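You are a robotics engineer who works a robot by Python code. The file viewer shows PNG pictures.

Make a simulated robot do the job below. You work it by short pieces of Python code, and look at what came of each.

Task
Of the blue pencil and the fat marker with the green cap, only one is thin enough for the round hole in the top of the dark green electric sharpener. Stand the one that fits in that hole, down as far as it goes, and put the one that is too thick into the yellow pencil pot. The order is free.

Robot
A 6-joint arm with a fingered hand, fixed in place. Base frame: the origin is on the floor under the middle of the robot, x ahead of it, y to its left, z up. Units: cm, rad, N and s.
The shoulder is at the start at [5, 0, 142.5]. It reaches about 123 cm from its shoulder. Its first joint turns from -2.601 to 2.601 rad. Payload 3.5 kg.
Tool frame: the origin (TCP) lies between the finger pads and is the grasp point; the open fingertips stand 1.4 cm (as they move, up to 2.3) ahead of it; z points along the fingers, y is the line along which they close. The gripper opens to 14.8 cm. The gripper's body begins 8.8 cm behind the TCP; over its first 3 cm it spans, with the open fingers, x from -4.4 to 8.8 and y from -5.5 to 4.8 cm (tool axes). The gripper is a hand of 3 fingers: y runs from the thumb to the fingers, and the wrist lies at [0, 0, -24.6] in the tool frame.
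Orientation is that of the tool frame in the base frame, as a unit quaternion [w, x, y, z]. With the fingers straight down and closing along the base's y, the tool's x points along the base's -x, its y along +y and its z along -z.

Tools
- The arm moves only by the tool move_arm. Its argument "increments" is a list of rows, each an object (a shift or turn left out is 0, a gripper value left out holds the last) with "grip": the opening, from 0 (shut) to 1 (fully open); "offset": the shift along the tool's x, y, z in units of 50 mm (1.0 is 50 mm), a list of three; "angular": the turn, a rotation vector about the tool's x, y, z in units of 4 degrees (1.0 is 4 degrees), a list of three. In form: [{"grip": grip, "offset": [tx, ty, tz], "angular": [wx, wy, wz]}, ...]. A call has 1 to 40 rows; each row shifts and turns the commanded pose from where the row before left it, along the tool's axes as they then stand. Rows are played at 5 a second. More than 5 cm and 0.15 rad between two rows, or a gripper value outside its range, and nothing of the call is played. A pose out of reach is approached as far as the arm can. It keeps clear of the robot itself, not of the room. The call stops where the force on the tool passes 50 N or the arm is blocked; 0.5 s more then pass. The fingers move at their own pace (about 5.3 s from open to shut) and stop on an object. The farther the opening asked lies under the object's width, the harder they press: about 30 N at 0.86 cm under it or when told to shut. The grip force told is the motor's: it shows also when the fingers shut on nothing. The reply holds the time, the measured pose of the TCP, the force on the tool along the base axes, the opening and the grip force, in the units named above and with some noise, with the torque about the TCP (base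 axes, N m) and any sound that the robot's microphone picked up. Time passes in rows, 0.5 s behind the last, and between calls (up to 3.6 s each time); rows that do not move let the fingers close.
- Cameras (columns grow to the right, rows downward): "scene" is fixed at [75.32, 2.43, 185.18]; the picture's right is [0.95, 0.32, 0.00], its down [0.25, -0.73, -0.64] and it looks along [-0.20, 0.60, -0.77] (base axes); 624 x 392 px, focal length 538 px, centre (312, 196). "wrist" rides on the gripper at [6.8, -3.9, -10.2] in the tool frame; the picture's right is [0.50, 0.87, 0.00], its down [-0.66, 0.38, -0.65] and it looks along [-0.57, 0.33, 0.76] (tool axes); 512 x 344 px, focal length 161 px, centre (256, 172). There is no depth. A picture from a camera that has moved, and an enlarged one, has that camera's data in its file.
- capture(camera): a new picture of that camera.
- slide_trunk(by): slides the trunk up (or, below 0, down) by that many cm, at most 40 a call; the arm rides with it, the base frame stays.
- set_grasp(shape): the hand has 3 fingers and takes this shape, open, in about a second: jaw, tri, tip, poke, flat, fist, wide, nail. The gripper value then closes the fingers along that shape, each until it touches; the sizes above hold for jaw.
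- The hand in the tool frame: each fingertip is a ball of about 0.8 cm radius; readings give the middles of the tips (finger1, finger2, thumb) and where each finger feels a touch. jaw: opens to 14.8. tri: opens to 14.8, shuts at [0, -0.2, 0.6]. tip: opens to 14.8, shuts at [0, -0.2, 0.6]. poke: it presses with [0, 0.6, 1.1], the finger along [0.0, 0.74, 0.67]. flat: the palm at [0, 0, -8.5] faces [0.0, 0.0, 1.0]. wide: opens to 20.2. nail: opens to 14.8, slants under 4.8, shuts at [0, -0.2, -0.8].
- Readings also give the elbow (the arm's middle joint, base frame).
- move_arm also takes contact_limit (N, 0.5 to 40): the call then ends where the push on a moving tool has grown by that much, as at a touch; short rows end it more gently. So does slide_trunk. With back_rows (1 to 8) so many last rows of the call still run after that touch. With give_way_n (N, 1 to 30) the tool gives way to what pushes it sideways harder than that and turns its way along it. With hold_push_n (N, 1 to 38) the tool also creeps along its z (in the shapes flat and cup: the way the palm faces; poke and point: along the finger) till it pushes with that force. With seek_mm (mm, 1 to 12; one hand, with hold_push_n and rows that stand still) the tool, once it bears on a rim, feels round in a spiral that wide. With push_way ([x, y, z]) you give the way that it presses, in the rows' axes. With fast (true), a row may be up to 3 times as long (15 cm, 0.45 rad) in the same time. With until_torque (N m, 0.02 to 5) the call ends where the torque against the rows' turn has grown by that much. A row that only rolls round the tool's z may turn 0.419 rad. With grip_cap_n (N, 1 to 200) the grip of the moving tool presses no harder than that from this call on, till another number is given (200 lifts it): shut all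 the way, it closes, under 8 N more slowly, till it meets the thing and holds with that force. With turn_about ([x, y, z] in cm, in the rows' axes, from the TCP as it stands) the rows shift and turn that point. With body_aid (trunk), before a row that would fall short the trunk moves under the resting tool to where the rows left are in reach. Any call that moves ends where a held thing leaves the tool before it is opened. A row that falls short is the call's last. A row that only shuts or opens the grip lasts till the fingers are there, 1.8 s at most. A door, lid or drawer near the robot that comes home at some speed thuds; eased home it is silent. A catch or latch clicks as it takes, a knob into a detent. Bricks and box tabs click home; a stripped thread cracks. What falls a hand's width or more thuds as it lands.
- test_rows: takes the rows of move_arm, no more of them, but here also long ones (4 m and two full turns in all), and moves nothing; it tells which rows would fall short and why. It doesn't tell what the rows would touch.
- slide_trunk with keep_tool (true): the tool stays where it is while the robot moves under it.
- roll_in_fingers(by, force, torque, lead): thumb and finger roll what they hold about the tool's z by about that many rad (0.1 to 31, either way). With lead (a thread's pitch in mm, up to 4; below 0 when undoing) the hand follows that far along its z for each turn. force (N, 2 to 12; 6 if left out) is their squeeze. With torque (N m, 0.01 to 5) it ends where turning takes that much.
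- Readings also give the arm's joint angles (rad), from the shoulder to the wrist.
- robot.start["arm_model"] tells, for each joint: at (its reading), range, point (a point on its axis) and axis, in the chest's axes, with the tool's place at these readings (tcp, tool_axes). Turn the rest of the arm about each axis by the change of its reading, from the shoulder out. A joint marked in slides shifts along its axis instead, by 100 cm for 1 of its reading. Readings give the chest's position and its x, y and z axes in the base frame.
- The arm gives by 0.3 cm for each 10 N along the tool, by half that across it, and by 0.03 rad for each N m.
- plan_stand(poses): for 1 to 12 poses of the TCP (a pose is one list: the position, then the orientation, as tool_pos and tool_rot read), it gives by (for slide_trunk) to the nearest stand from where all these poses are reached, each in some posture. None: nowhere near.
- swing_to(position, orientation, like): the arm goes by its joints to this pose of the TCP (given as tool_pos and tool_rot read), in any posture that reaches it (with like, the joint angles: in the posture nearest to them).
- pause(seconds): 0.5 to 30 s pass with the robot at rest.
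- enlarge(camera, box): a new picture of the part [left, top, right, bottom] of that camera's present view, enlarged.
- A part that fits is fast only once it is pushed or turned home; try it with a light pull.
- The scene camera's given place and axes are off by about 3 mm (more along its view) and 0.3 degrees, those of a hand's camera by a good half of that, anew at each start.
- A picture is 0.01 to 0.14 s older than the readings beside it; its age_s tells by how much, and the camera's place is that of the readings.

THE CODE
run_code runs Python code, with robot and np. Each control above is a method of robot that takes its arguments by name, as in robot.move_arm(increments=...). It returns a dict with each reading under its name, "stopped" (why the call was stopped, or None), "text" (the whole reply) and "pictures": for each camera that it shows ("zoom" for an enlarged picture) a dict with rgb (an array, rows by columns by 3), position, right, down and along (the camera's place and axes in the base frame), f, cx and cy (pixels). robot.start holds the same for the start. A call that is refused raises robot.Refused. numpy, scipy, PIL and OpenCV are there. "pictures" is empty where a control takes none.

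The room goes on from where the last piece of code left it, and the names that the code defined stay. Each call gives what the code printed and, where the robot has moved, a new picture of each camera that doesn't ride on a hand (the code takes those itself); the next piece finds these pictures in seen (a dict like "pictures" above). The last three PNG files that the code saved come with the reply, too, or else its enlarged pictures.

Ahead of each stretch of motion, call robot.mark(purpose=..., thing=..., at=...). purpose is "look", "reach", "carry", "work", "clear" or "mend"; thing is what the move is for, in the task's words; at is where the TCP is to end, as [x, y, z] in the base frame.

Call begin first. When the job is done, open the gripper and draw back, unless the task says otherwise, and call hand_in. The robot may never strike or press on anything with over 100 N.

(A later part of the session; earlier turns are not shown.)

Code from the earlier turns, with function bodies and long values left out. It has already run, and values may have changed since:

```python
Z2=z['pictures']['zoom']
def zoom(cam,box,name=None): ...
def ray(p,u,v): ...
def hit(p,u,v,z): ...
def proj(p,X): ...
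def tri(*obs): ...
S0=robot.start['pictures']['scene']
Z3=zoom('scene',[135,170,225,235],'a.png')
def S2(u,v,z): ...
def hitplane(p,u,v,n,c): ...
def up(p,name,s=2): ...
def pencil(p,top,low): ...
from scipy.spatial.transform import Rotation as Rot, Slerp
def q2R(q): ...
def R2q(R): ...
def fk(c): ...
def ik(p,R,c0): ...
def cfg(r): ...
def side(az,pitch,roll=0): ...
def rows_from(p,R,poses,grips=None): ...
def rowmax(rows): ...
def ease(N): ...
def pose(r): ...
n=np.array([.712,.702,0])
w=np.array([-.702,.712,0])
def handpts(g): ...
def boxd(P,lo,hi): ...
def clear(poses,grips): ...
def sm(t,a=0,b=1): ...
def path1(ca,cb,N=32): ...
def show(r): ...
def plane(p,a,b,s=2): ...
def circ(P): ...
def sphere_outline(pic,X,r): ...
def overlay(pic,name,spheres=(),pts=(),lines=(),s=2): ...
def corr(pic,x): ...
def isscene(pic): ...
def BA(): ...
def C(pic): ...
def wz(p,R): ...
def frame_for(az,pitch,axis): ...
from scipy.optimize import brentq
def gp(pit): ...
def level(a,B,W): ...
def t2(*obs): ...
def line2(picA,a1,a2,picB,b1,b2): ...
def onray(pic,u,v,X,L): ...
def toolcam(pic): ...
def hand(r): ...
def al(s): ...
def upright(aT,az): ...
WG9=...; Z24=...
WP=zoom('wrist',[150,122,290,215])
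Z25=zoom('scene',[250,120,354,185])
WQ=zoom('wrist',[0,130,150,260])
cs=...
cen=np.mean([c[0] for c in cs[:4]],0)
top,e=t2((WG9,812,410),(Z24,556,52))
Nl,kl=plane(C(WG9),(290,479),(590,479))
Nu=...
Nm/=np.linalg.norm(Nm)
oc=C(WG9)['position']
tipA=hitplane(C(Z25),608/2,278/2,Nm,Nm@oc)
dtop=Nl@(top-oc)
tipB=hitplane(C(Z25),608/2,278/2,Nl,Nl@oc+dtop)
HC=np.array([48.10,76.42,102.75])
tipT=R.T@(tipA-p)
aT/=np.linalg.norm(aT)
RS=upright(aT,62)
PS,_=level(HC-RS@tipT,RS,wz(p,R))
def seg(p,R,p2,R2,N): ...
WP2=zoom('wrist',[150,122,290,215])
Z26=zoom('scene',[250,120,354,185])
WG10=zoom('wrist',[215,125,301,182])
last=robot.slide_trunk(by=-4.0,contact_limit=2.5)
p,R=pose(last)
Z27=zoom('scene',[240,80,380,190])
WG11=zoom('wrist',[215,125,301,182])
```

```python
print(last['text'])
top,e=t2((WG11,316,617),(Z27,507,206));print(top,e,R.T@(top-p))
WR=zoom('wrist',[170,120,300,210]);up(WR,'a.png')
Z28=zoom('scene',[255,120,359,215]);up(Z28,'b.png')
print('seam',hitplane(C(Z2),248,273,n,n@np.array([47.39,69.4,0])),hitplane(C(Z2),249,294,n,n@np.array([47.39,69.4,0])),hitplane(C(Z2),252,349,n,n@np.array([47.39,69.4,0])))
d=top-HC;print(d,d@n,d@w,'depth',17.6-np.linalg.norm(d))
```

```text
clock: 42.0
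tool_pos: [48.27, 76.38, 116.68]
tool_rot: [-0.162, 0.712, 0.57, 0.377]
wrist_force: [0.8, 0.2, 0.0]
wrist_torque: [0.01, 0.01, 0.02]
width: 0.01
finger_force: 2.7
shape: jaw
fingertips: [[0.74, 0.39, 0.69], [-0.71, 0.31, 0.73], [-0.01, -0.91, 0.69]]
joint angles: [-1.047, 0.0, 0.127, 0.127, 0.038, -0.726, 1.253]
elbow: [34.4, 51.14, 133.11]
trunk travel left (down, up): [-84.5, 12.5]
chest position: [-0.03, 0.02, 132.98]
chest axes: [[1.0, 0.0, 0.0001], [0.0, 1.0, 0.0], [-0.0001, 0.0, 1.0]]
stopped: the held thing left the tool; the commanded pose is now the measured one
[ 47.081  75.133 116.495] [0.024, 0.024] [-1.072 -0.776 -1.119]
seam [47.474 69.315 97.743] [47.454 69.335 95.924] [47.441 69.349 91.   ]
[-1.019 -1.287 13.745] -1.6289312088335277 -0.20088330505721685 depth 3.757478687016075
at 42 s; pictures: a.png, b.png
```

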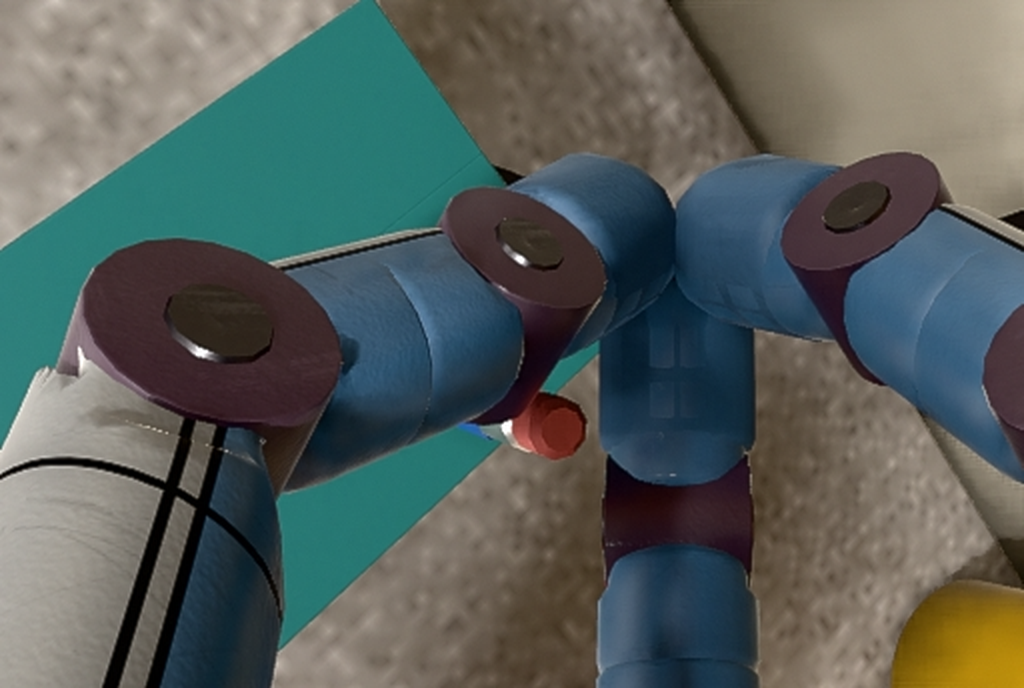

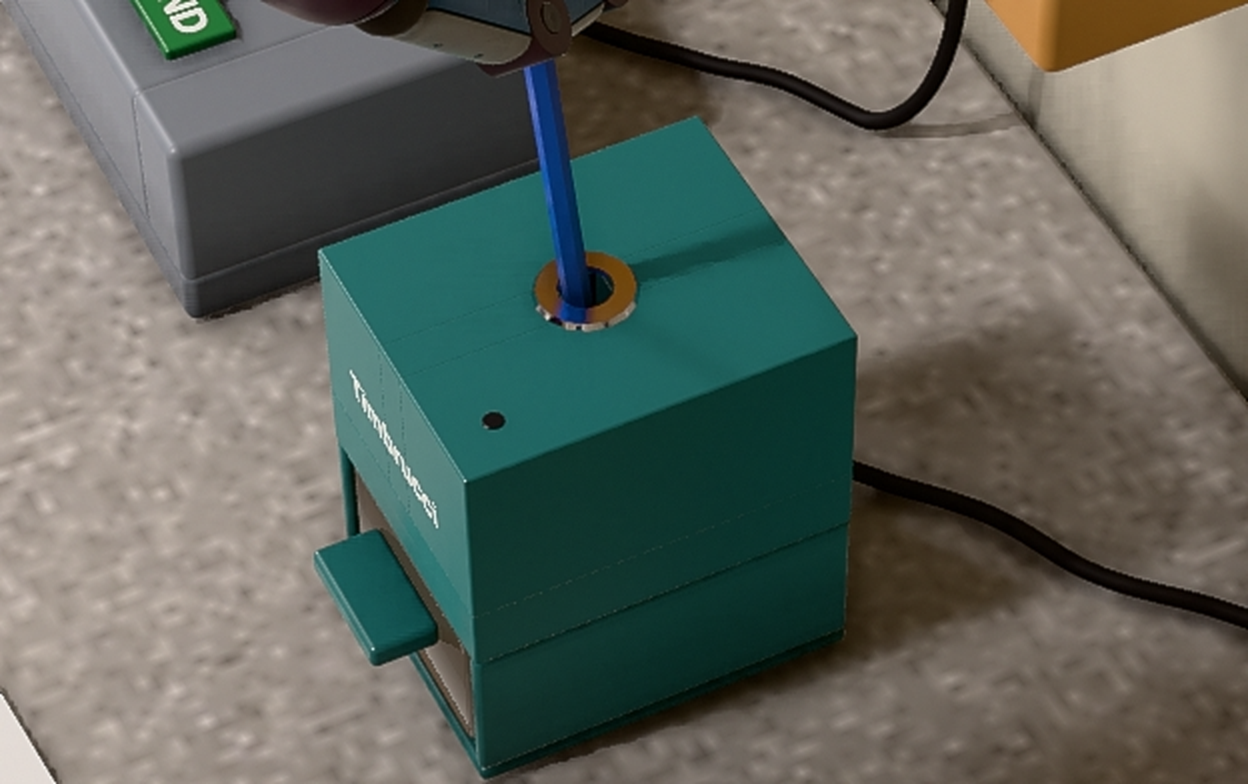

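```python
ptop=top.copy();pu=np.array([-.062,-.079,.995]);pen=np.array([ptop-pu*s for s in np.linspace(.3,8,40)])
def fingerpts(r=.82):
    P=[]
    for a in np.radians([30,150,270]):
        u=np.array([np.cos(a),np.sin(a),0]);K=[u*r+[0,0,.65],u*(r+1.55)+[0,0,-.6],u*max(4.6,r+2.7)+[0,0,-3.3],u*3.6+[0,0,-8.5]]
        for i in range(3):P+=[K[i]+(K[i+1]-K[i])*s for s in np.linspace(0,1,8)]
    return np.array(P)
QT=np.array([-.29,-.42,.71]);W=wz(p,R);rightW=side(62,0)[:,1];R00=R.copy()
def presspose(X):
    def f(d):
        B=Rot.from_rotvec(rightW*d).as_matrix()@R00;return X-B@QT,B
    return f(brentq(lambda d:wz(*f(d))-W,-.6,.6))
Q0=p+R@QT;Q1=ptop+pu*1.35;print(Q0,Q1);N=9
poses=[presspose(Q0+(Q1-Q0)*np.array([sm(t,.35,1),sm(t,.35,1),sm(t,0,.65)])) for t in np.arange(1,N+1)/N]
print([round(np.linalg.norm((fingerpts()@B.T+a_)[:,None]-pen[None],axis=2).min()-1.2,2).item() for a_,B in [(p,R)]+poses],clear(poses,[0]*N))
rows=rows_from(p,R,poses);t=robot.test_rows(increments=rows)['text']
if t.startswith('every'):
    robot.mark(purpose='reach',thing='blue pencil',at=poses[-1][0].round(1).tolist())
    last=robot.move_arm(increments=rows);hand(last);p,R=pose(last)
    Z29=zoom('scene',[250,85,354,165]);overlay(C(Z29),'a.png',pts=[p+R@QT,ptop])
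    WG12=zoom('wrist',[215,125,301,182]);overlay(C(WG12),'b.png',pts=[p+R@QT,ptop]);print(p+R@QT)
```

```text
[ 48.109  76.774 115.916] [ 46.997  75.026 117.838]
[0.55, 0.57, 0.63, 0.72, 0.84, 0.86, 0.75, 0.6, 0.58, 0.59] {'counter': np.float64(24.9), 'wall': np.float64(18.3), 'shelf': np.float64(5.2), 'stamps': np.float64(26.6), 'sharp': np.float64(12.6), 'binder': np.float64(16.6)}
t 44.4 stop None pos [47.12, 74.53, 118.57] w 0.01 ff 3.2 tips [[0.6, 0.34, 0.71], [-0.71, 0.31, 0.73], [-0.08, -0.83, 0.6]] touch None F [-0.7, -0.6, 0.0]
[ 46.994  74.991 117.837]
at 44 s; pictures: scene, a.png, b.png
```

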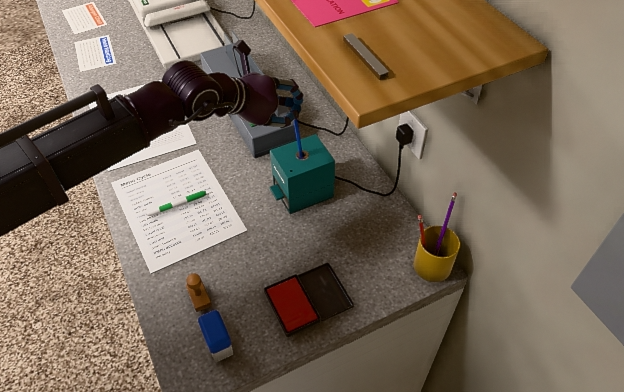

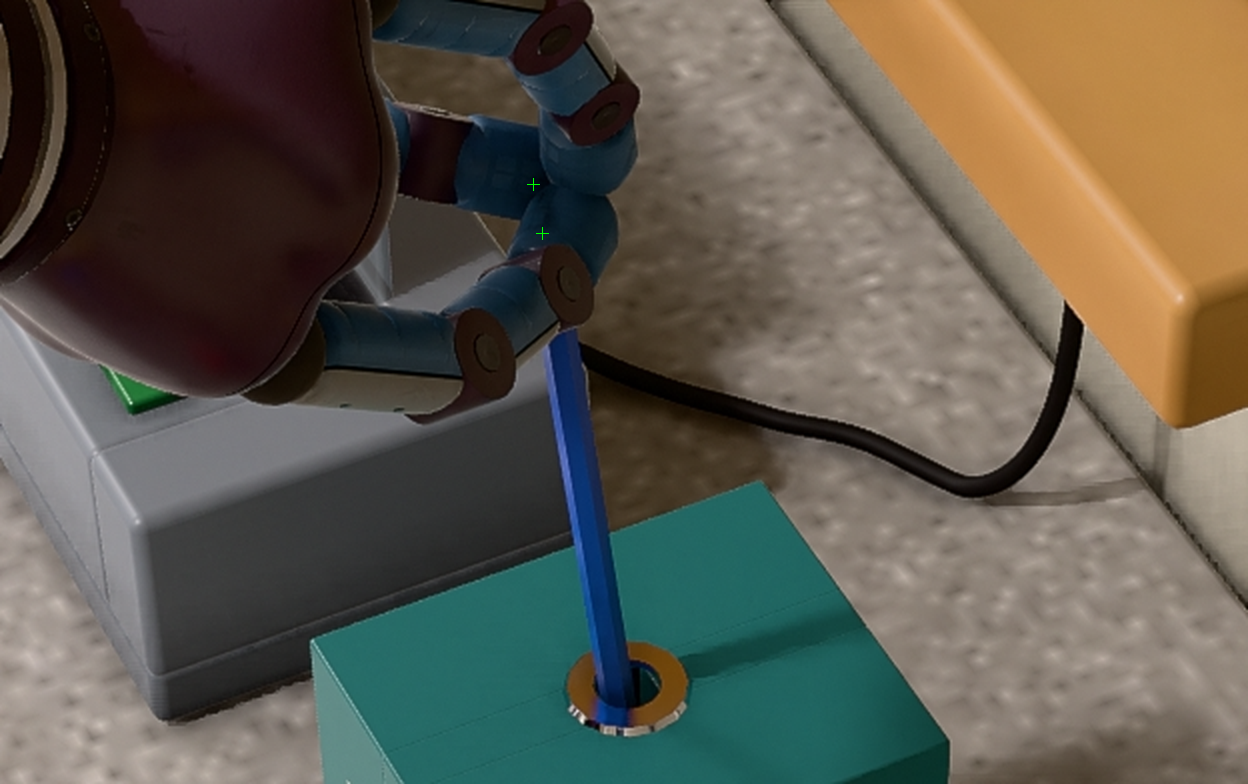

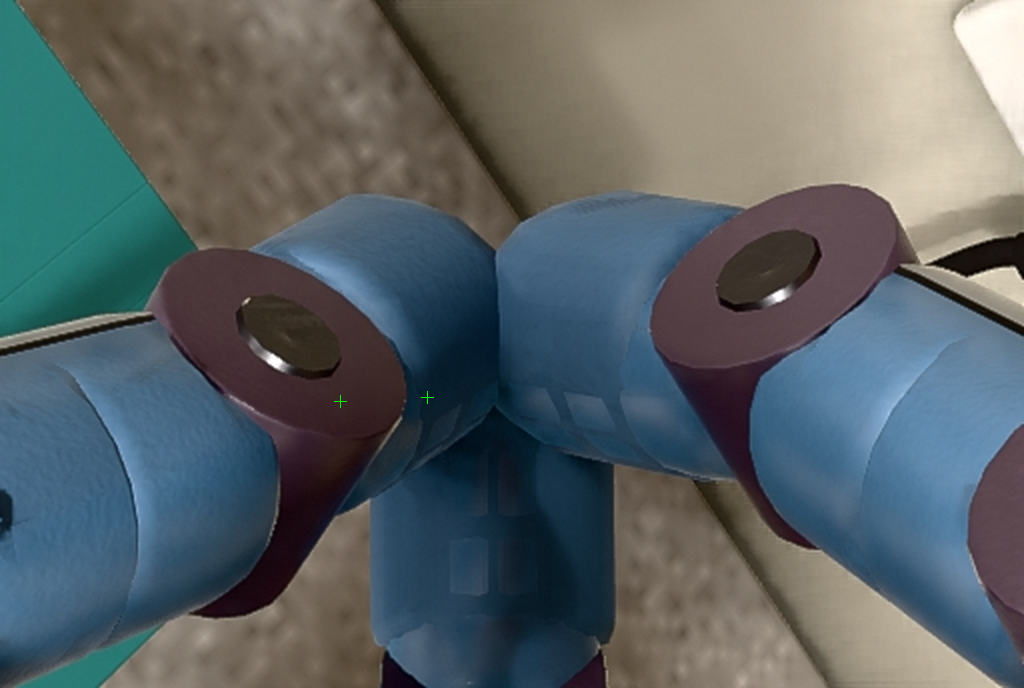

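```python
W=wz(p,R);R00=R.copy();Q0=p+R@QT
poses=[presspose(Q0-pu*.1*i+np.array([-.12,0,0])*min(1,i/4)) for i in range(1,23)]
robot.mark(purpose='work',thing='blue pencil',at=poses[-1][0].round(1).tolist())
last=robot.move_arm(increments=rows_from(p,R,poses),contact_limit=3.0);print(last['text']);p,R=pose(last);print(p+R@QT,(p+R@QT-ptop)@pu)
Z30=zoom('scene',[250,95,354,175]);up(Z30,'a.png')
WG13=zoom('wrist',[215,125,301,182]);up(WG13,'b.png')
```

```text
clock: 47.0
tool_pos: [47.07, 74.58, 117.75]
tool_rot: [-0.174, 0.703, 0.56, 0.402]
wrist_force: [-0.1, 0.7, 2.3]
wrist_torque: [0.01, 0.03, 0.02]
width: 0.01
finger_force: 2.8
shape: jaw
fingertips: [[0.61, 0.38, 0.72], [-0.61, 0.43, 0.68], [0.03, -0.68, 0.59]]
joint angles: [-1.051, 0.0, 0.112, 0.112, 0.042, -0.667, 1.253]
elbow: [33.23, 48.87, 132.9]
joints allow a turn about the tool's z of: [1.745, -4.189]
trunk travel left (down, up): [-84.4, 12.6]
chest position: [-0.04, 0.0, 132.96]
chest axes: [[1.0, 0.0, 0.0002], [0.0, 1.0, 0.0001], [-0.0002, -0.0001, 1.0]]
stopped in row 10: the force on the tool changed by as much as was asked; the commanded pose now lies on the row's line, as far along as the tool got
[ 46.929  75.017 117.006] 0.5268828367370956
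at 47 s; pictures: scene, a.png, b.png
```

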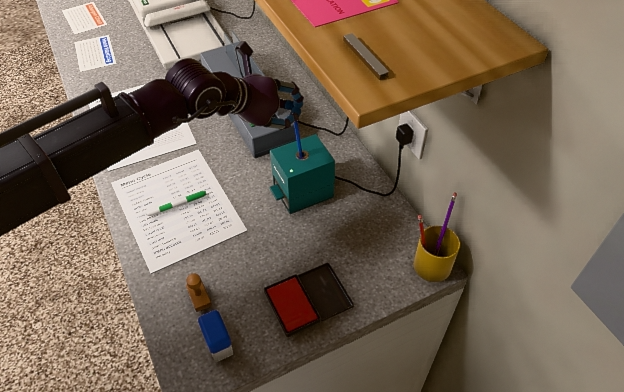

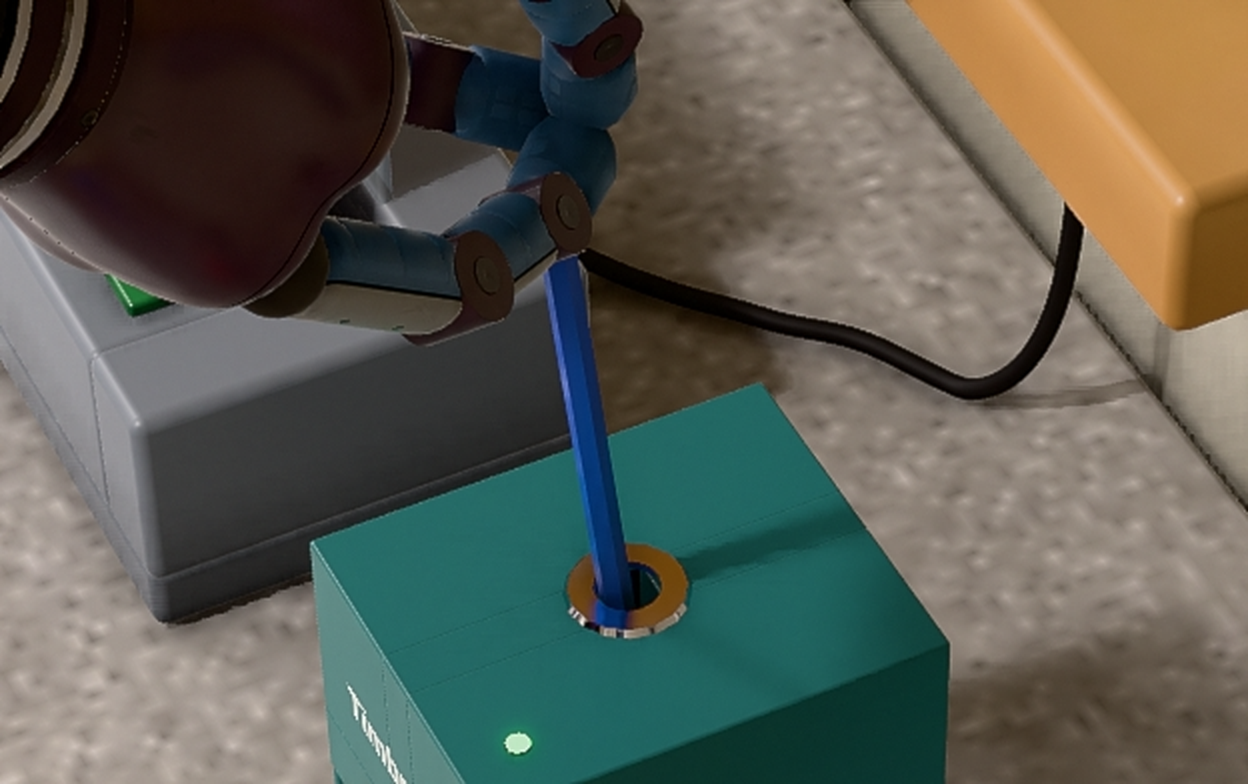

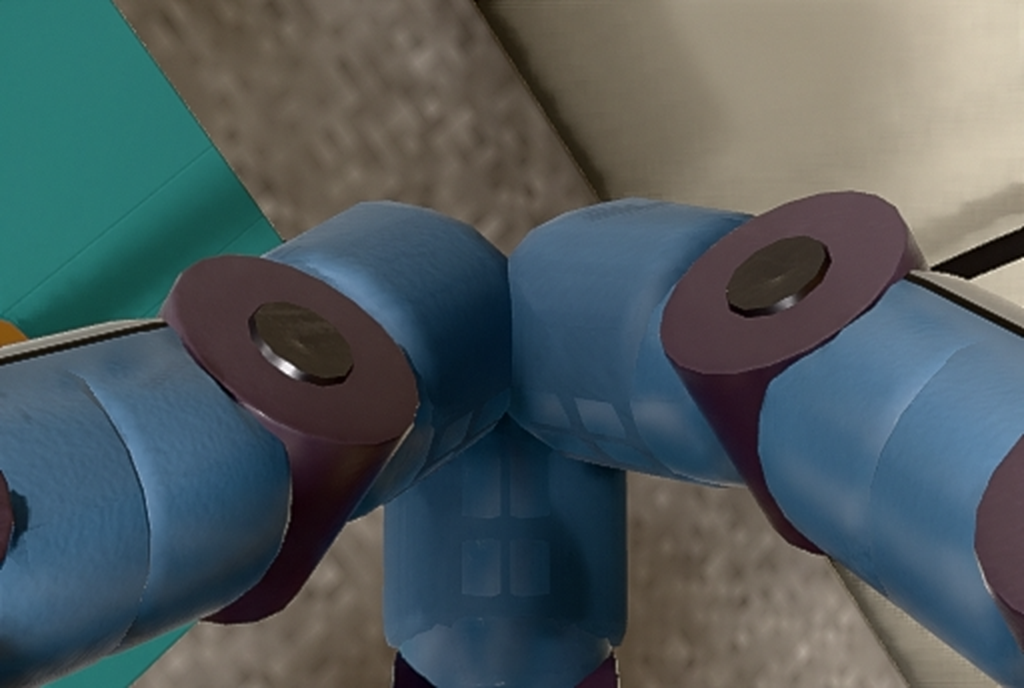

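```python
TZ=90.95
mA=hit(C(Z3),113,270,TZ+.75);mB=hit(C(Z3),471,138,TZ+.85);md=(mB-mA);ML=np.linalg.norm(md);md[2]=0;md/=np.linalg.norm(md);print(mA,mB,ML,md)
RM=np.c_[md,np.cross([0,0,-1],md),[0,0,-1.]]
W=wz(p,R);R00=R.copy();Q0=p+R@QT
PM,_=level(mB-3.2*md-RM@[0,-.55,0],RM,W);print(PM)
ca=cfg(last);off=p-fk(ca)[0];ca=ik(p-off,R,ca)
hb=side(62,0)[:,2]
first=[presspose(Q0+np.array([0,0,1.5])*sm(t,0,.55)-hb*4.5*max(0,(t-.3)/.7)**2) for t in np.arange(1,8)/7]
cm=ik(first[-1][0]-off,first[-1][1],ca);cb=ik(PM-off,RM,[-1.27,133,.12,0,-1.57,2.05]);cb[1]=cm[1];print(cm,cb)
N=20;second=[];gr=[]
sl=Slerp([0,1],Rot.from_matrix([first[-1][1],RM]));P0=first[-1][0];v0=(first[-1][0]-first[-2][0])*N
for t in np.arange(1,N+1)/N:
    second.append(level(P0+(PM-P0)*sm(t)+v0*t*(1-t)**2,sl(sm(t)).as_matrix(),W));gr.append(.36*sm(t,.2,.85))
poses=first+second;gr=[0]*7+gr
print([round(np.linalg.norm((fingerpts(.8+7.4*g)@B.T+a_)[:,None]-pen[None],axis=2).min()-1.2,1).item() for (a_,B),g in zip(poses,gr)],clear(poses,gr))
rows=rows_from(p,R,poses,gr);t=robot.test_rows(increments=rows)['text'];print(rowmax(rows),t)
if t.startswith('every'):
    robot.mark(purpose='reach',thing='fat marker with the green cap',at=PM.round(1).tolist())
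    last=robot.move_arm(increments=rows);hand(last);p,R=pose(last)
    Z31=zoom('scene',[250,95,354,175]);overlay(C(Z31),'a.png',pts=[ptop])
    WS=robot.capture(camera='wrist')['pictures']['wrist'];overlay(C(WS),'b.png',pts=[mA,mB,ptop])
```

```text
[18.167 58.83  91.7  ] [27.81  68.495 91.8  ] 13.652582645996146 [0.706 0.708 0.   ]
[ 25.939  65.841 108.307]
[ -1.049 132.914   0.084   0.048  -0.591   1.249] [ -1.264 132.914   0.126  -0.     -1.571   2.048]
[0.1, 0.5, 1.0, 1.4, 1.8, 2.7, 4.1, 5.3, 6.4, 7.5, 8.6, 9.7, 10.6, 11.3, 12.0, 12.8, 13.4, 13.8, 14.1, 14.4, 14.8, 15.1, 15.4, 15.7, 16.0, 16.1, 16.2] {'counter': np.float64(16.5), 'wall': np.float64(20.5), 'shelf': np.float64(5.6), 'stamps': np.float64(16.0), 'sharp': np.float64(11.3), 'binder': np.float64(12.2)}
(np.float64(1.6834225480047125), np.float64(0.0835385357597059)) every row is in reach
fingertips at the last pose, as now bent (base frame): [[26.7, 65.9, 107.8], [25.8, 65.0, 107.8], [25.5, 66.2, 107.9]]
t 52.9 stop None pos [25.95, 65.82, 108.32] w 5.29 ff 0.1 tips [[3.04, 1.67, 0.6], [-2.88, 1.71, 0.6], [-0.01, -3.43, 0.55]] touch None F [0.2, 0.2, -0.1]
at 53 s; pictures: scene, a.png, b.png
```

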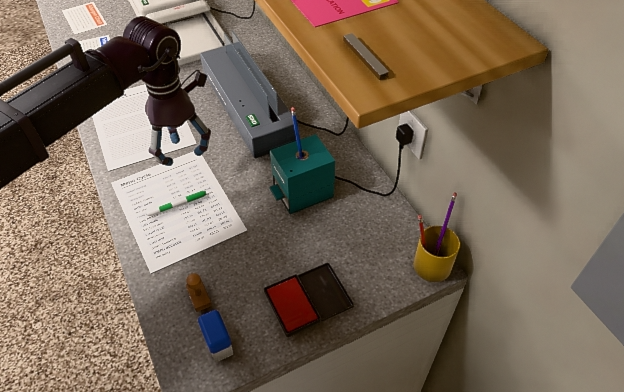

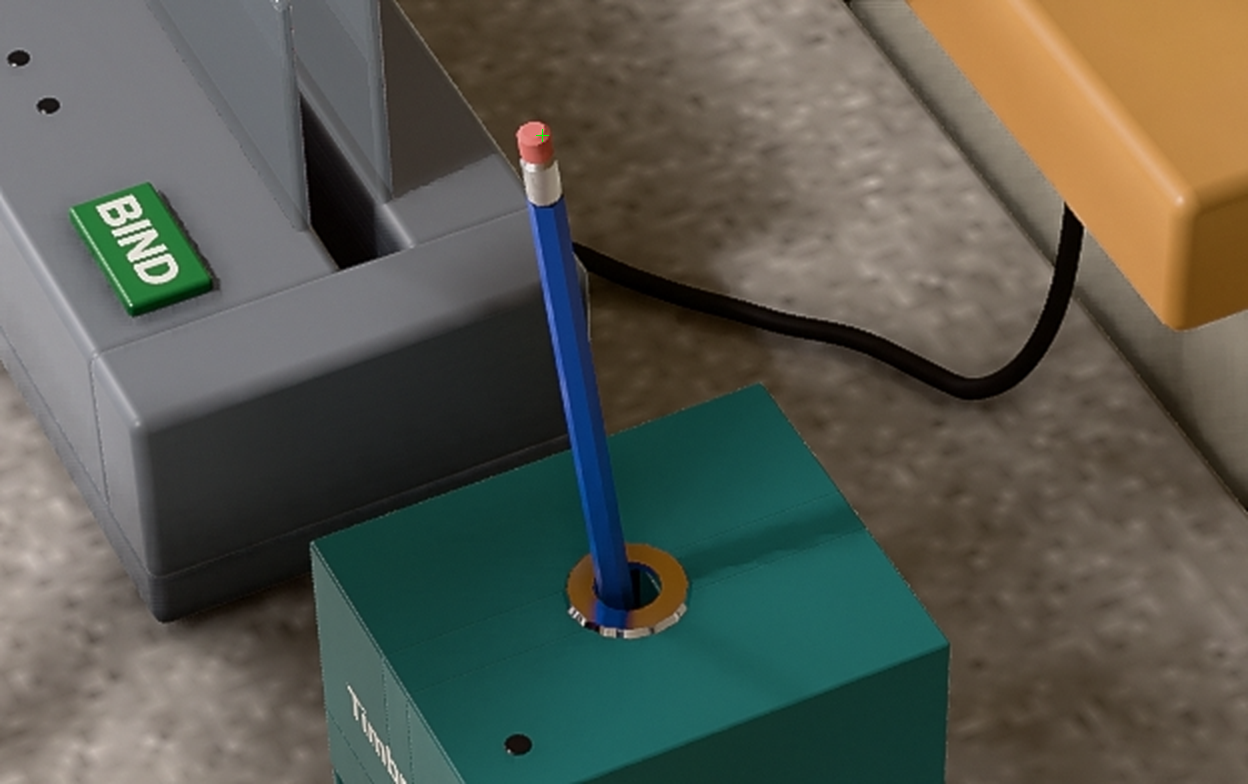

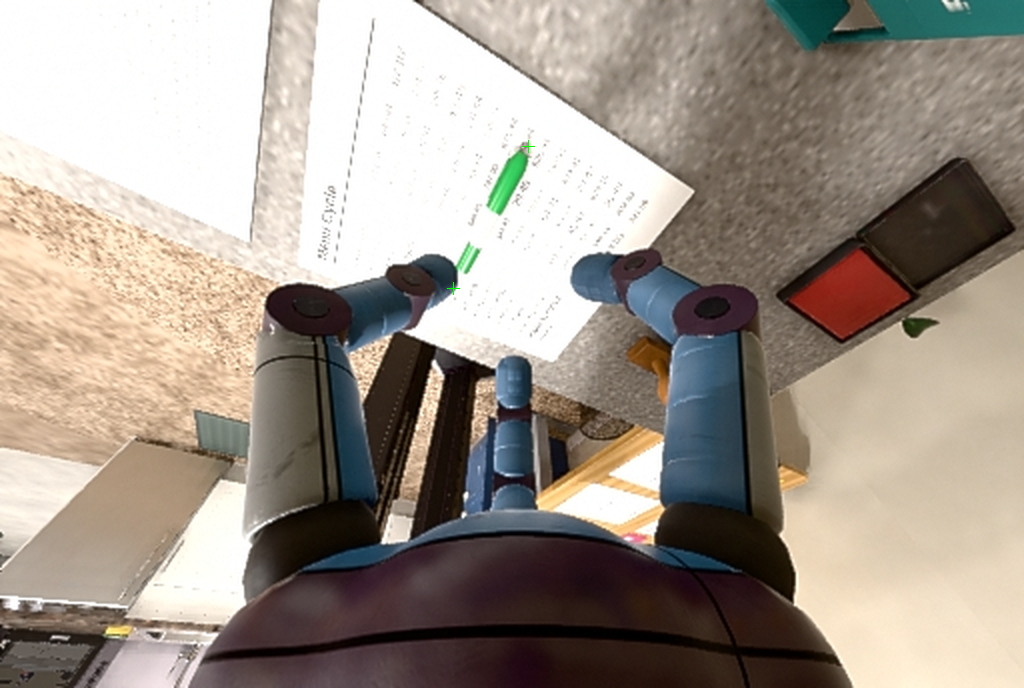

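```python
WT=zoom('wrist',[195,62,315,150]);im=(255*(WT['rgb']/255.)**1.6).astype('uint8');WT2=dict(C(WT));WT2['rgb']=im;overlay(WT2,'a.png',pts=[mA,mB])
Z32=zoom('scene',[130,170,234,235]);overlay(C(Z32),'b.png',pts=[mA,mB])
print(t2((WS,695,191),(S0,494,460)),t2((WS,554,362),(S0,302,545)),t2((WS,298,268),(S0,223,366)))
```

```text
(array([40.109, 62.139, 91.163]), [0.221, 0.221]) (array([25.901, 46.299, 91.321]), [0.154, 0.154]) (array([ 5.471, 64.549, 91.647]), [0.268, 0.268])
at 53 s; pictures: a.png, b.png
```

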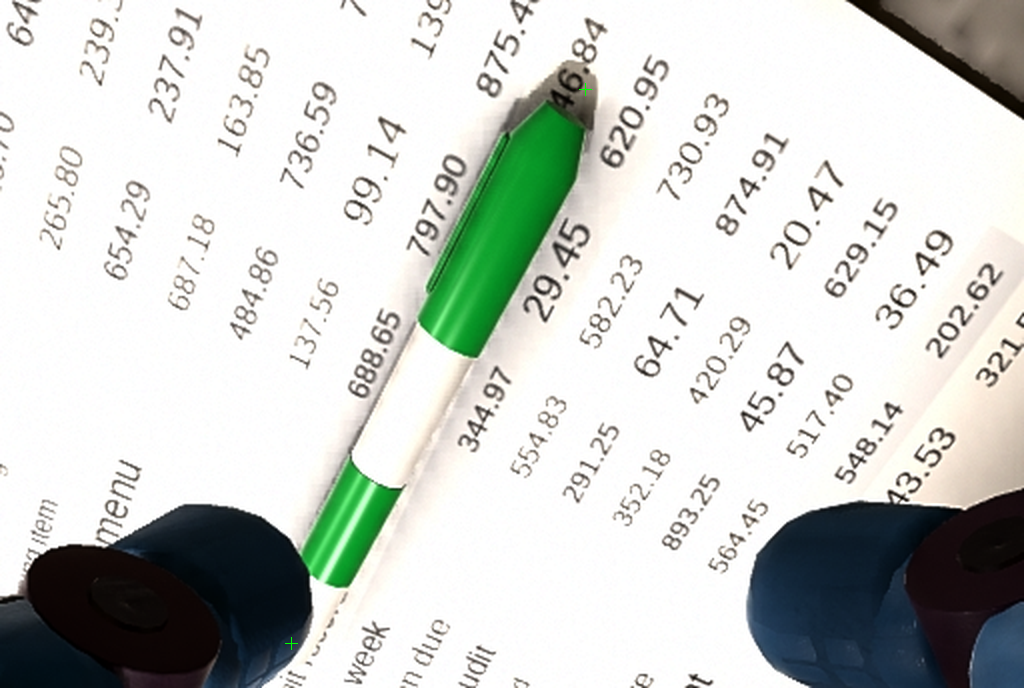

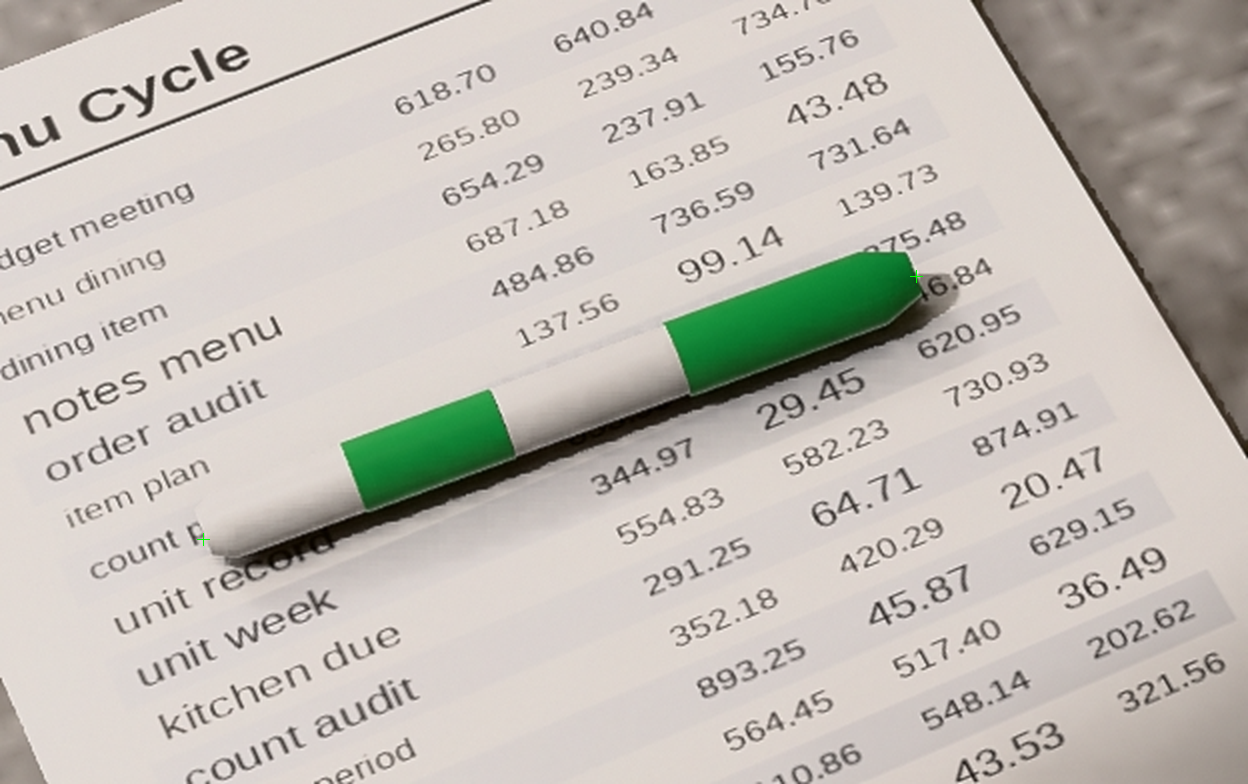

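```python
for nm,a,b,c in [('29.45',(556,269),(811,397),(286,514)),('344.97',(485,409),(644,469),(170,606)),('620.95',(635,111),(969,332),(387,433)),('99.14',(376,171),(731,256),(140,440)),('64.71',(666,332),(861,506),(345,577))]:
    print(nm,t2((WT,*a),(Z32,*b)),t2((WT,*a),(WQ,*c)))
for zz in (91.7,91.9,92.1):
    e1=hit(C(WT),567/2,113/2,zz);e2=hit(C(WT),447/2,340/2,zz);e3=hit(C(WT),378/2,473/2,zz);e4=hit(C(WT),326/2,572/2,zz)
    print(zz,e1,e2,e3,e4,(e1-e4)/np.linalg.norm(e1-e4),R.T@(e1-p),R.T@(e2-p),R.T@(e4-p))
o=C(Z32)['position'];print('dia',np.hypot(26,73)/2/Z32['f']*((e2-o)@Z32['along']),np.hypot(24,66)/2/Z32['f']*((e2-o)@Z32['along']))
```

```text
29.45 (array([26.718, 65.561, 91.234]), [0.219, 0.219]) (array([26.526, 65.52 , 90.726]), [0.202, 0.202])
344.97 (array([24.514, 63.117, 91.172]), [0.211, 0.211]) (array([24.324, 63.097, 90.829]), [0.196, 0.196])
620.95 (array([28.831, 67.915, 91.188]), [0.217, 0.217]) (array([28.663, 67.904, 90.746]), [0.186, 0.186])
99.14 (array([23.759, 68.196, 91.238]), [0.209, 0.209]) (array([23.467, 68.121, 90.566]), [0.14, 0.14])
64.71 (array([28.644, 63.67 , 91.016]), [0.202, 0.202]) (array([28.442, 63.986, 92.207]), [0.004, 0.004])
91.7 [27.399 68.2   91.7  ] [24.022 64.82  91.7  ] [21.68  62.441 91.7  ] [19.688 60.436 91.7  ] [0.705 0.709 0.   ] [ 2.851 -0.741 16.593] [-1.927 -0.742 16.634] [-8.092 -0.71  16.687]
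91.9 [27.403 68.238 91.9  ] [24.051 64.884 91.9  ] [21.727 62.522 91.9  ] [19.749 60.532 91.9  ] [0.705 0.709 0.   ] [ 2.879 -0.764 16.392] [-1.863 -0.765 16.433] [-7.982 -0.733 16.486]
92.1 [27.407 68.276 92.1  ] [24.08  64.947 92.1  ] [21.773 62.603 92.1  ] [19.81  60.627 92.1  ] [0.705 0.709 0.   ] [ 2.906 -0.787 16.192] [-1.8   -0.788 16.232] [-7.873 -0.757 16.285]
dia 1.4342722031304138 1.299830160184687
at 53 s; pictures: none, as the robot has not moved
```

```python
robot.mark(purpose='reach',thing='fat marker with the green cap',at=[25.8,65.8,92.4])
last=robot.slide_trunk(by=float(93.1-p[2]));hand(last);p,R=pose(last)
WU=zoom('wrist',[165,75,345,205]);up(WU,'a.png')
Z33=zoom('scene',[135,160,239,230]);overlay(C(Z33),'b.png',spheres=[(p+R@t,.8) for t in last['fingertips']])
```

```text
t 55.0 stop None pos [25.81, 65.72, 93.04] w 5.29 ff 0.0 tips [[3.04, 1.67, 0.6], [-2.88, 1.71, 0.6], [-0.01, -3.43, 0.55]] touch None F [-0.1, -0.5, 1.4]
at 55 s; pictures: scene, a.png, b.png
```

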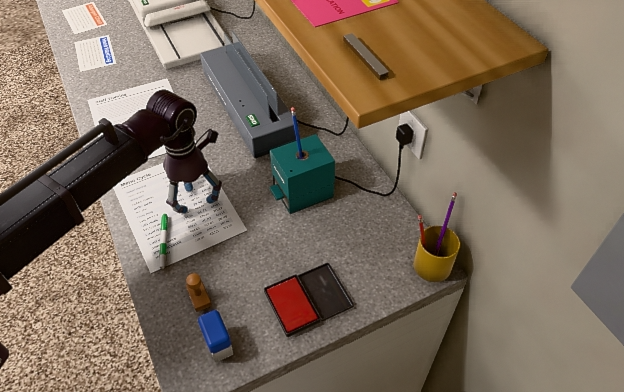

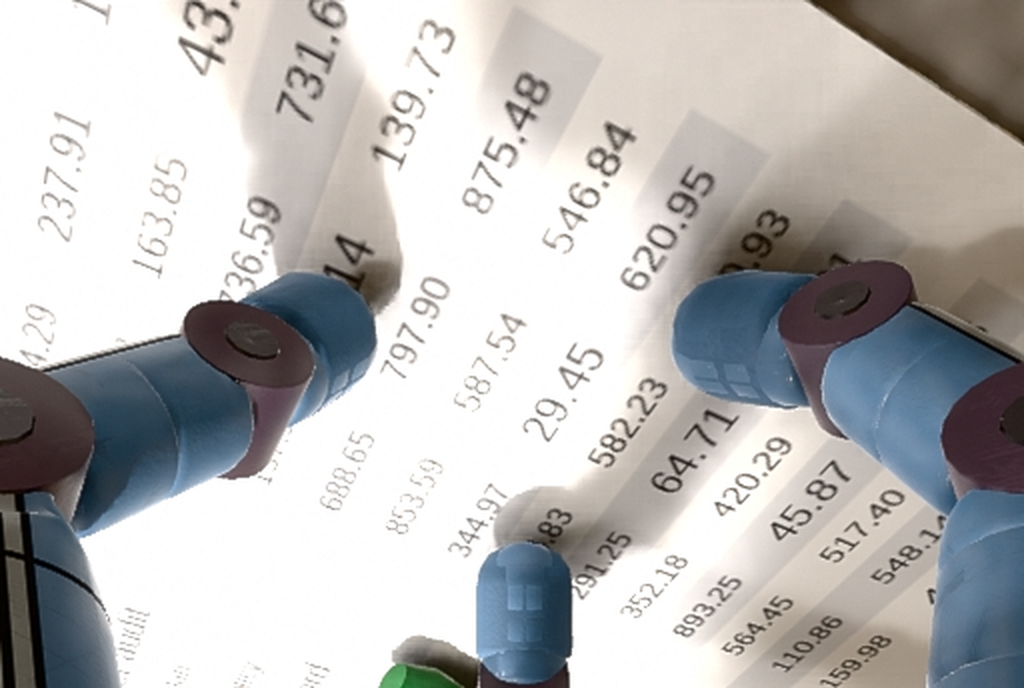

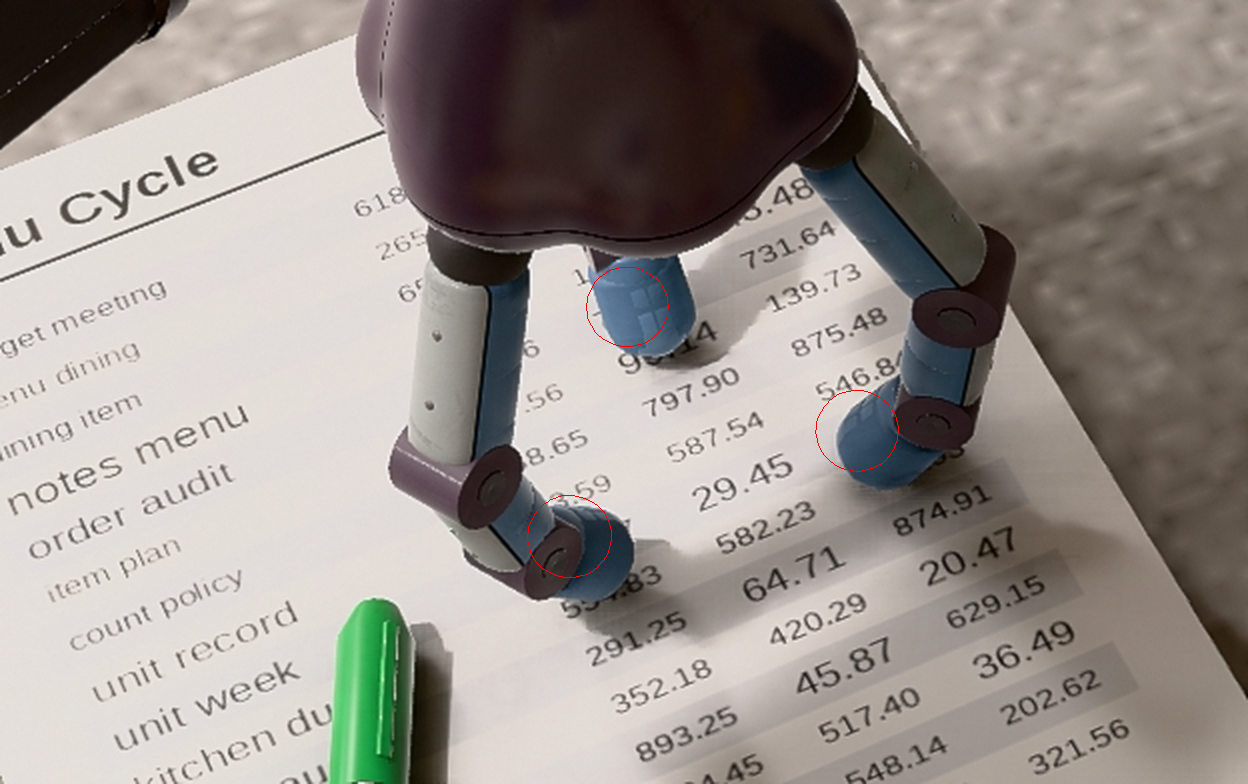

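```python
print(last['text'])
Z34=zoom('scene',[95,190,235,290]);up(Z34,'a.png')
WV=robot.capture(camera='wrist')['pictures']['wrist'];up(WV,'b.png')
for nm,a,b,c in [('29.45',(556,269),(811,397),(563,392)),('344.97',(485,409),(644,469),(478,521)),('620.95',(635,111),(969,332),(667,231))]:
    print(nm,t2((WU,*c),(Z32,*b)),t2((WT,*a),(WU,*c)))
```

```text
clock: 55.0
tool_pos: [25.81, 65.72, 93.04]
tool_rot: [0.004, 0.923, 0.384, -0.003]
wrist_force: [-0.1, -0.5, 1.4]
wrist_torque: [0.04, 0.02, 0.02]
width: 5.29
finger_force: 0.0
shape: jaw
fingertips: [[3.04, 1.67, 0.6], [-2.88, 1.71, 0.6], [-0.01, -3.43, 0.55]]
joint angles: [-1.262, 0.0, 0.126, 0.126, -0.002, -1.581, 2.046]
elbow: [22.98, 56.51, 117.57]
trunk travel left (down, up): [-69.2, 27.8]
chest position: [-0.0, 0.09, 117.65]
chest axes: [[1.0, 0.0, 0.0], [0.0, 1.0, -0.0001], [0.0, 0.0001, 1.0]]
29.45 (array([26.699, 65.656, 91.17 ]), [0.188, 0.188]) (array([26.492, 65.338, 90.817]), [0.009, 0.009])
344.97 (array([24.497, 63.215, 91.113]), [0.182, 0.182]) (array([24.259, 62.914, 90.868]), [0.02, 0.02])
620.95 (array([28.793, 67.969, 91.143]), [0.219, 0.219]) (array([28.635, 67.735, 90.862]), [0.018, 0.018])
at 55 s; pictures: a.png, b.png
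```

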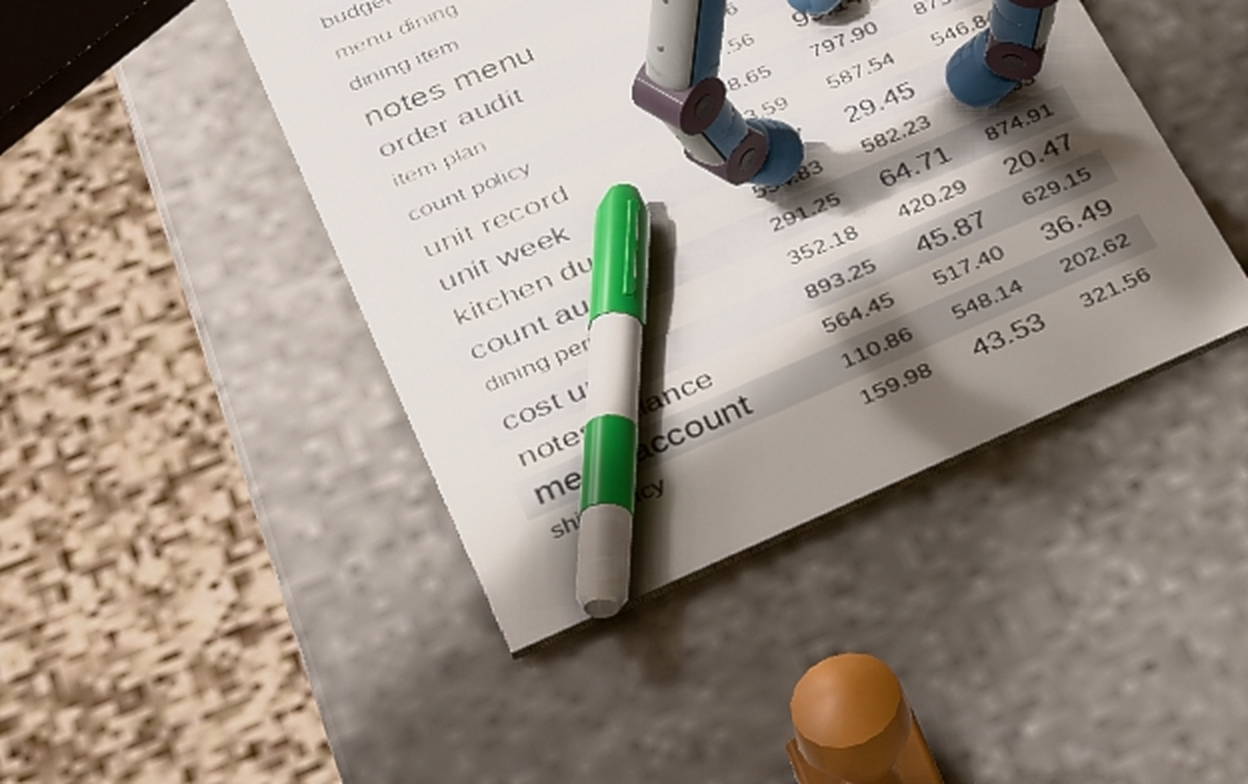

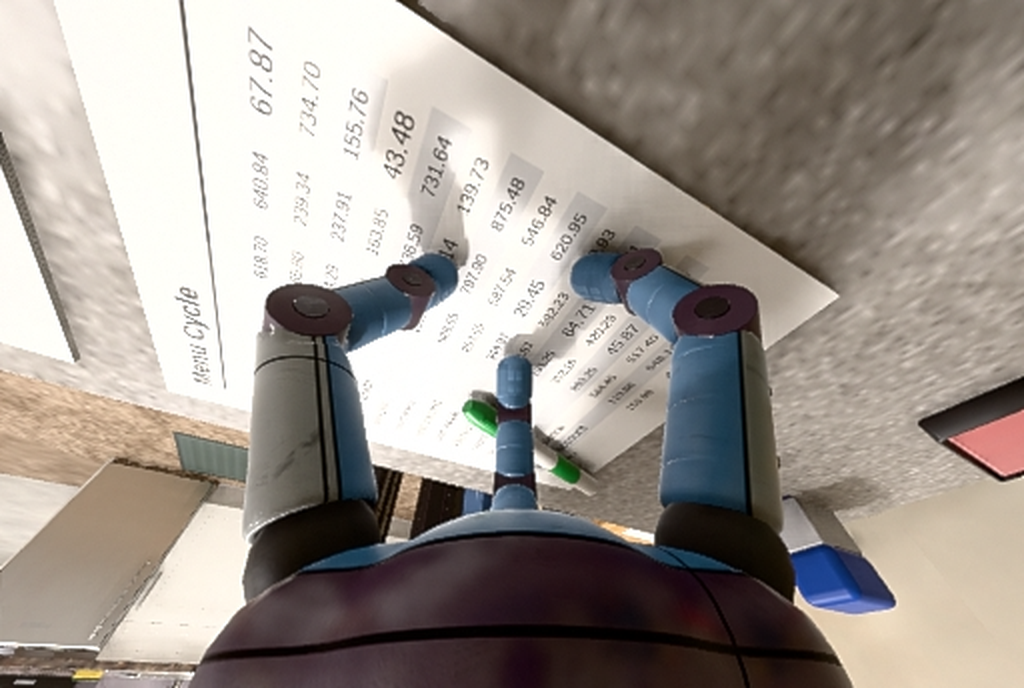

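```python
TZ=90.85
dS=np.mean([np.array([*X,TZ])-hit(C(Z32),u/2,v/2,TZ) for X,(u,v) in [((26.492,65.338),(811,397)),((24.259,62.914),(644,469)),((28.635,67.735),(969,332))]],0);print(dS)
mB=hit(C(Z34),622/2,194/2,TZ+.72)+dS;mA=hit(C(Z34),601/2,607/2,TZ+.68)+dS
md=mB-mA;ML=np.linalg.norm(md);md[2]=0;md/=np.linalg.norm(md);print(mA,mB,ML,np.degrees(np.arctan2(md[1],md[0])))
WW=zoom('wrist',[215,185,315,255]);overlay(C(WW),'a.png',pts=[mA,mB],lines=[[mA,mB]])
RM=np.c_[md,np.cross([0,0,-1],md),[0,0,-1.]];W=wz(p,R)
PM,_=level(mB-3.0*md-RM@[0,-.5,0],RM,W);print(PM)
mk=np.array([mA+(mB-mA)*s for s in np.linspace(0,1,60)])
N=18;sl=Slerp([0,1],Rot.from_matrix([R,RM]));K=PM+md*6.5+RM[:,1]*.4;poses=[];gr=[]
for t in np.arange(1,N+1)/N:
    s=sm(t);poses.append(level((1-s)**2*p+2*s*(1-s)*K+s*s*PM,sl(sm(t,0,.8)).as_matrix(),W));gr.append(.36+.05*sm(t,0,.5))
print([round(np.linalg.norm((fingerpts(.8+7.4*g)@B.T+a_)[:,None]-mk[None],axis=2).min()-1.55,1).item() for (a_,B),g in zip(poses,gr)],clear(poses,gr))
rows=rows_from(p,R,poses,gr);t=robot.test_rows(increments=rows)['text'];print(rowmax(rows),t)
```

```text
[-0.255 -0.505 -0.   ]
[27.46  47.482 91.53 ] [21.514 59.635 91.57 ] 13.529296412188954 116.07259975835889
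[23.282 57.16  93.039]
[2.3, 2.2, 2.1, 1.9, 1.8, 1.6, 1.5, 1.3, 1.3, 1.3, 1.2, 1.2, 1.2, 1.2, 1.1, 1.0, 1.0, 1.0] {'counter': np.float64(1.4), 'wall': np.float64(34.9), 'shelf': np.float64(24.9), 'stamps': np.float64(10.1), 'sharp': np.float64(6.6), 'binder': np.float64(4.9)}
(np.float64(0.7664309655045621), np.float64(0.12846269397286678)) every row is in reach
fingertips at the last pose, as now bent (base frame): [[23.6, 60.6, 92.6], [26.2, 55.3, 92.6], [20.4, 55.6, 92.6]]
at 55 s; pictures: scene, a.png
```

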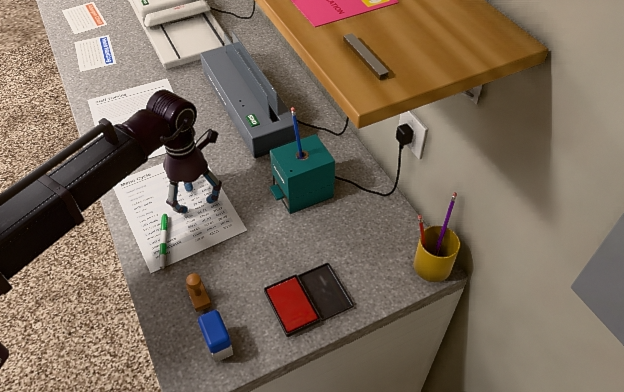

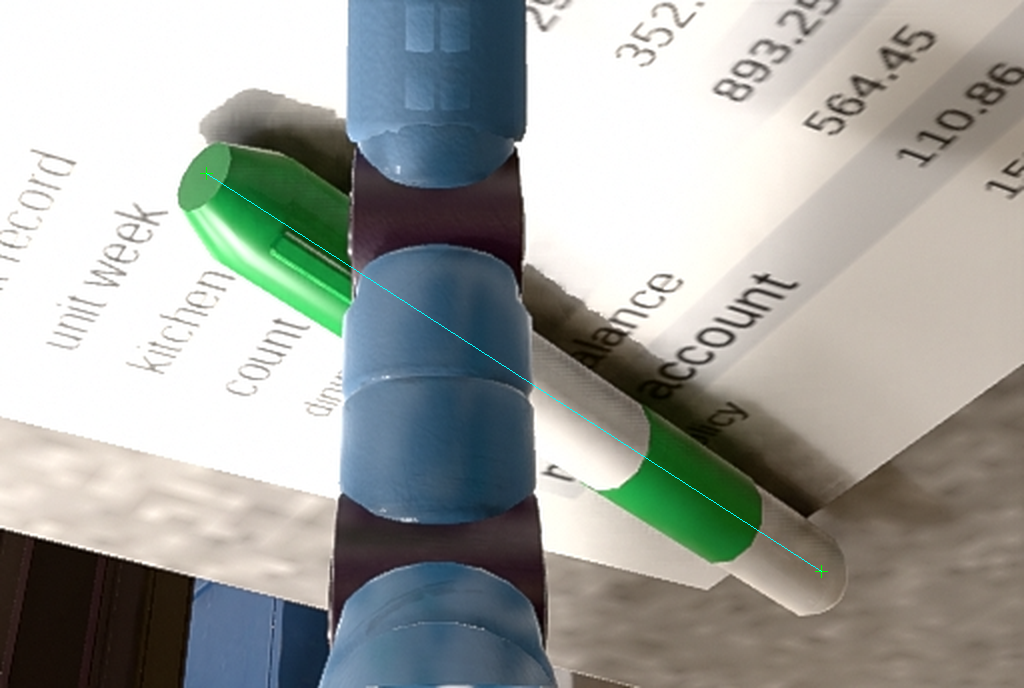

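```python
robot.mark(purpose='mend',thing='fat marker with the green cap',at=PM.round(1).tolist())
last=robot.move_arm(increments=rows);show(last);p,R=pose(last);print(R[:,2],R.T@(mB-p),R.T@(mA-p))
WX=zoom('wrist',[165,85,345,215]);overlay(C(WX),'a.png',pts=[mA,mB],lines=[[mA,mB]])
Z35=zoom('scene',[105,180,245,280]);up(Z35,'b.png')
```

```text
stopped None pos [23.37, 57.14, 93.03] rot [0.001, 0.528, 0.849, 0.0] F [0.1, 0.2, 0.3] T [0.0, 0.02, 0.02] w 6.02 ff 0.1 q [-1.26, 0.0, 0.08, 0.08, -0.002, -1.571, 0.803] chest [-0.0, 0.09, 117.69]
[ 0.002 -0.001 -1.   ] [ 3.06  -0.563  1.454] [-10.469  -0.604   1.517]
at 59 s; pictures: scene, a.png, b.png
```

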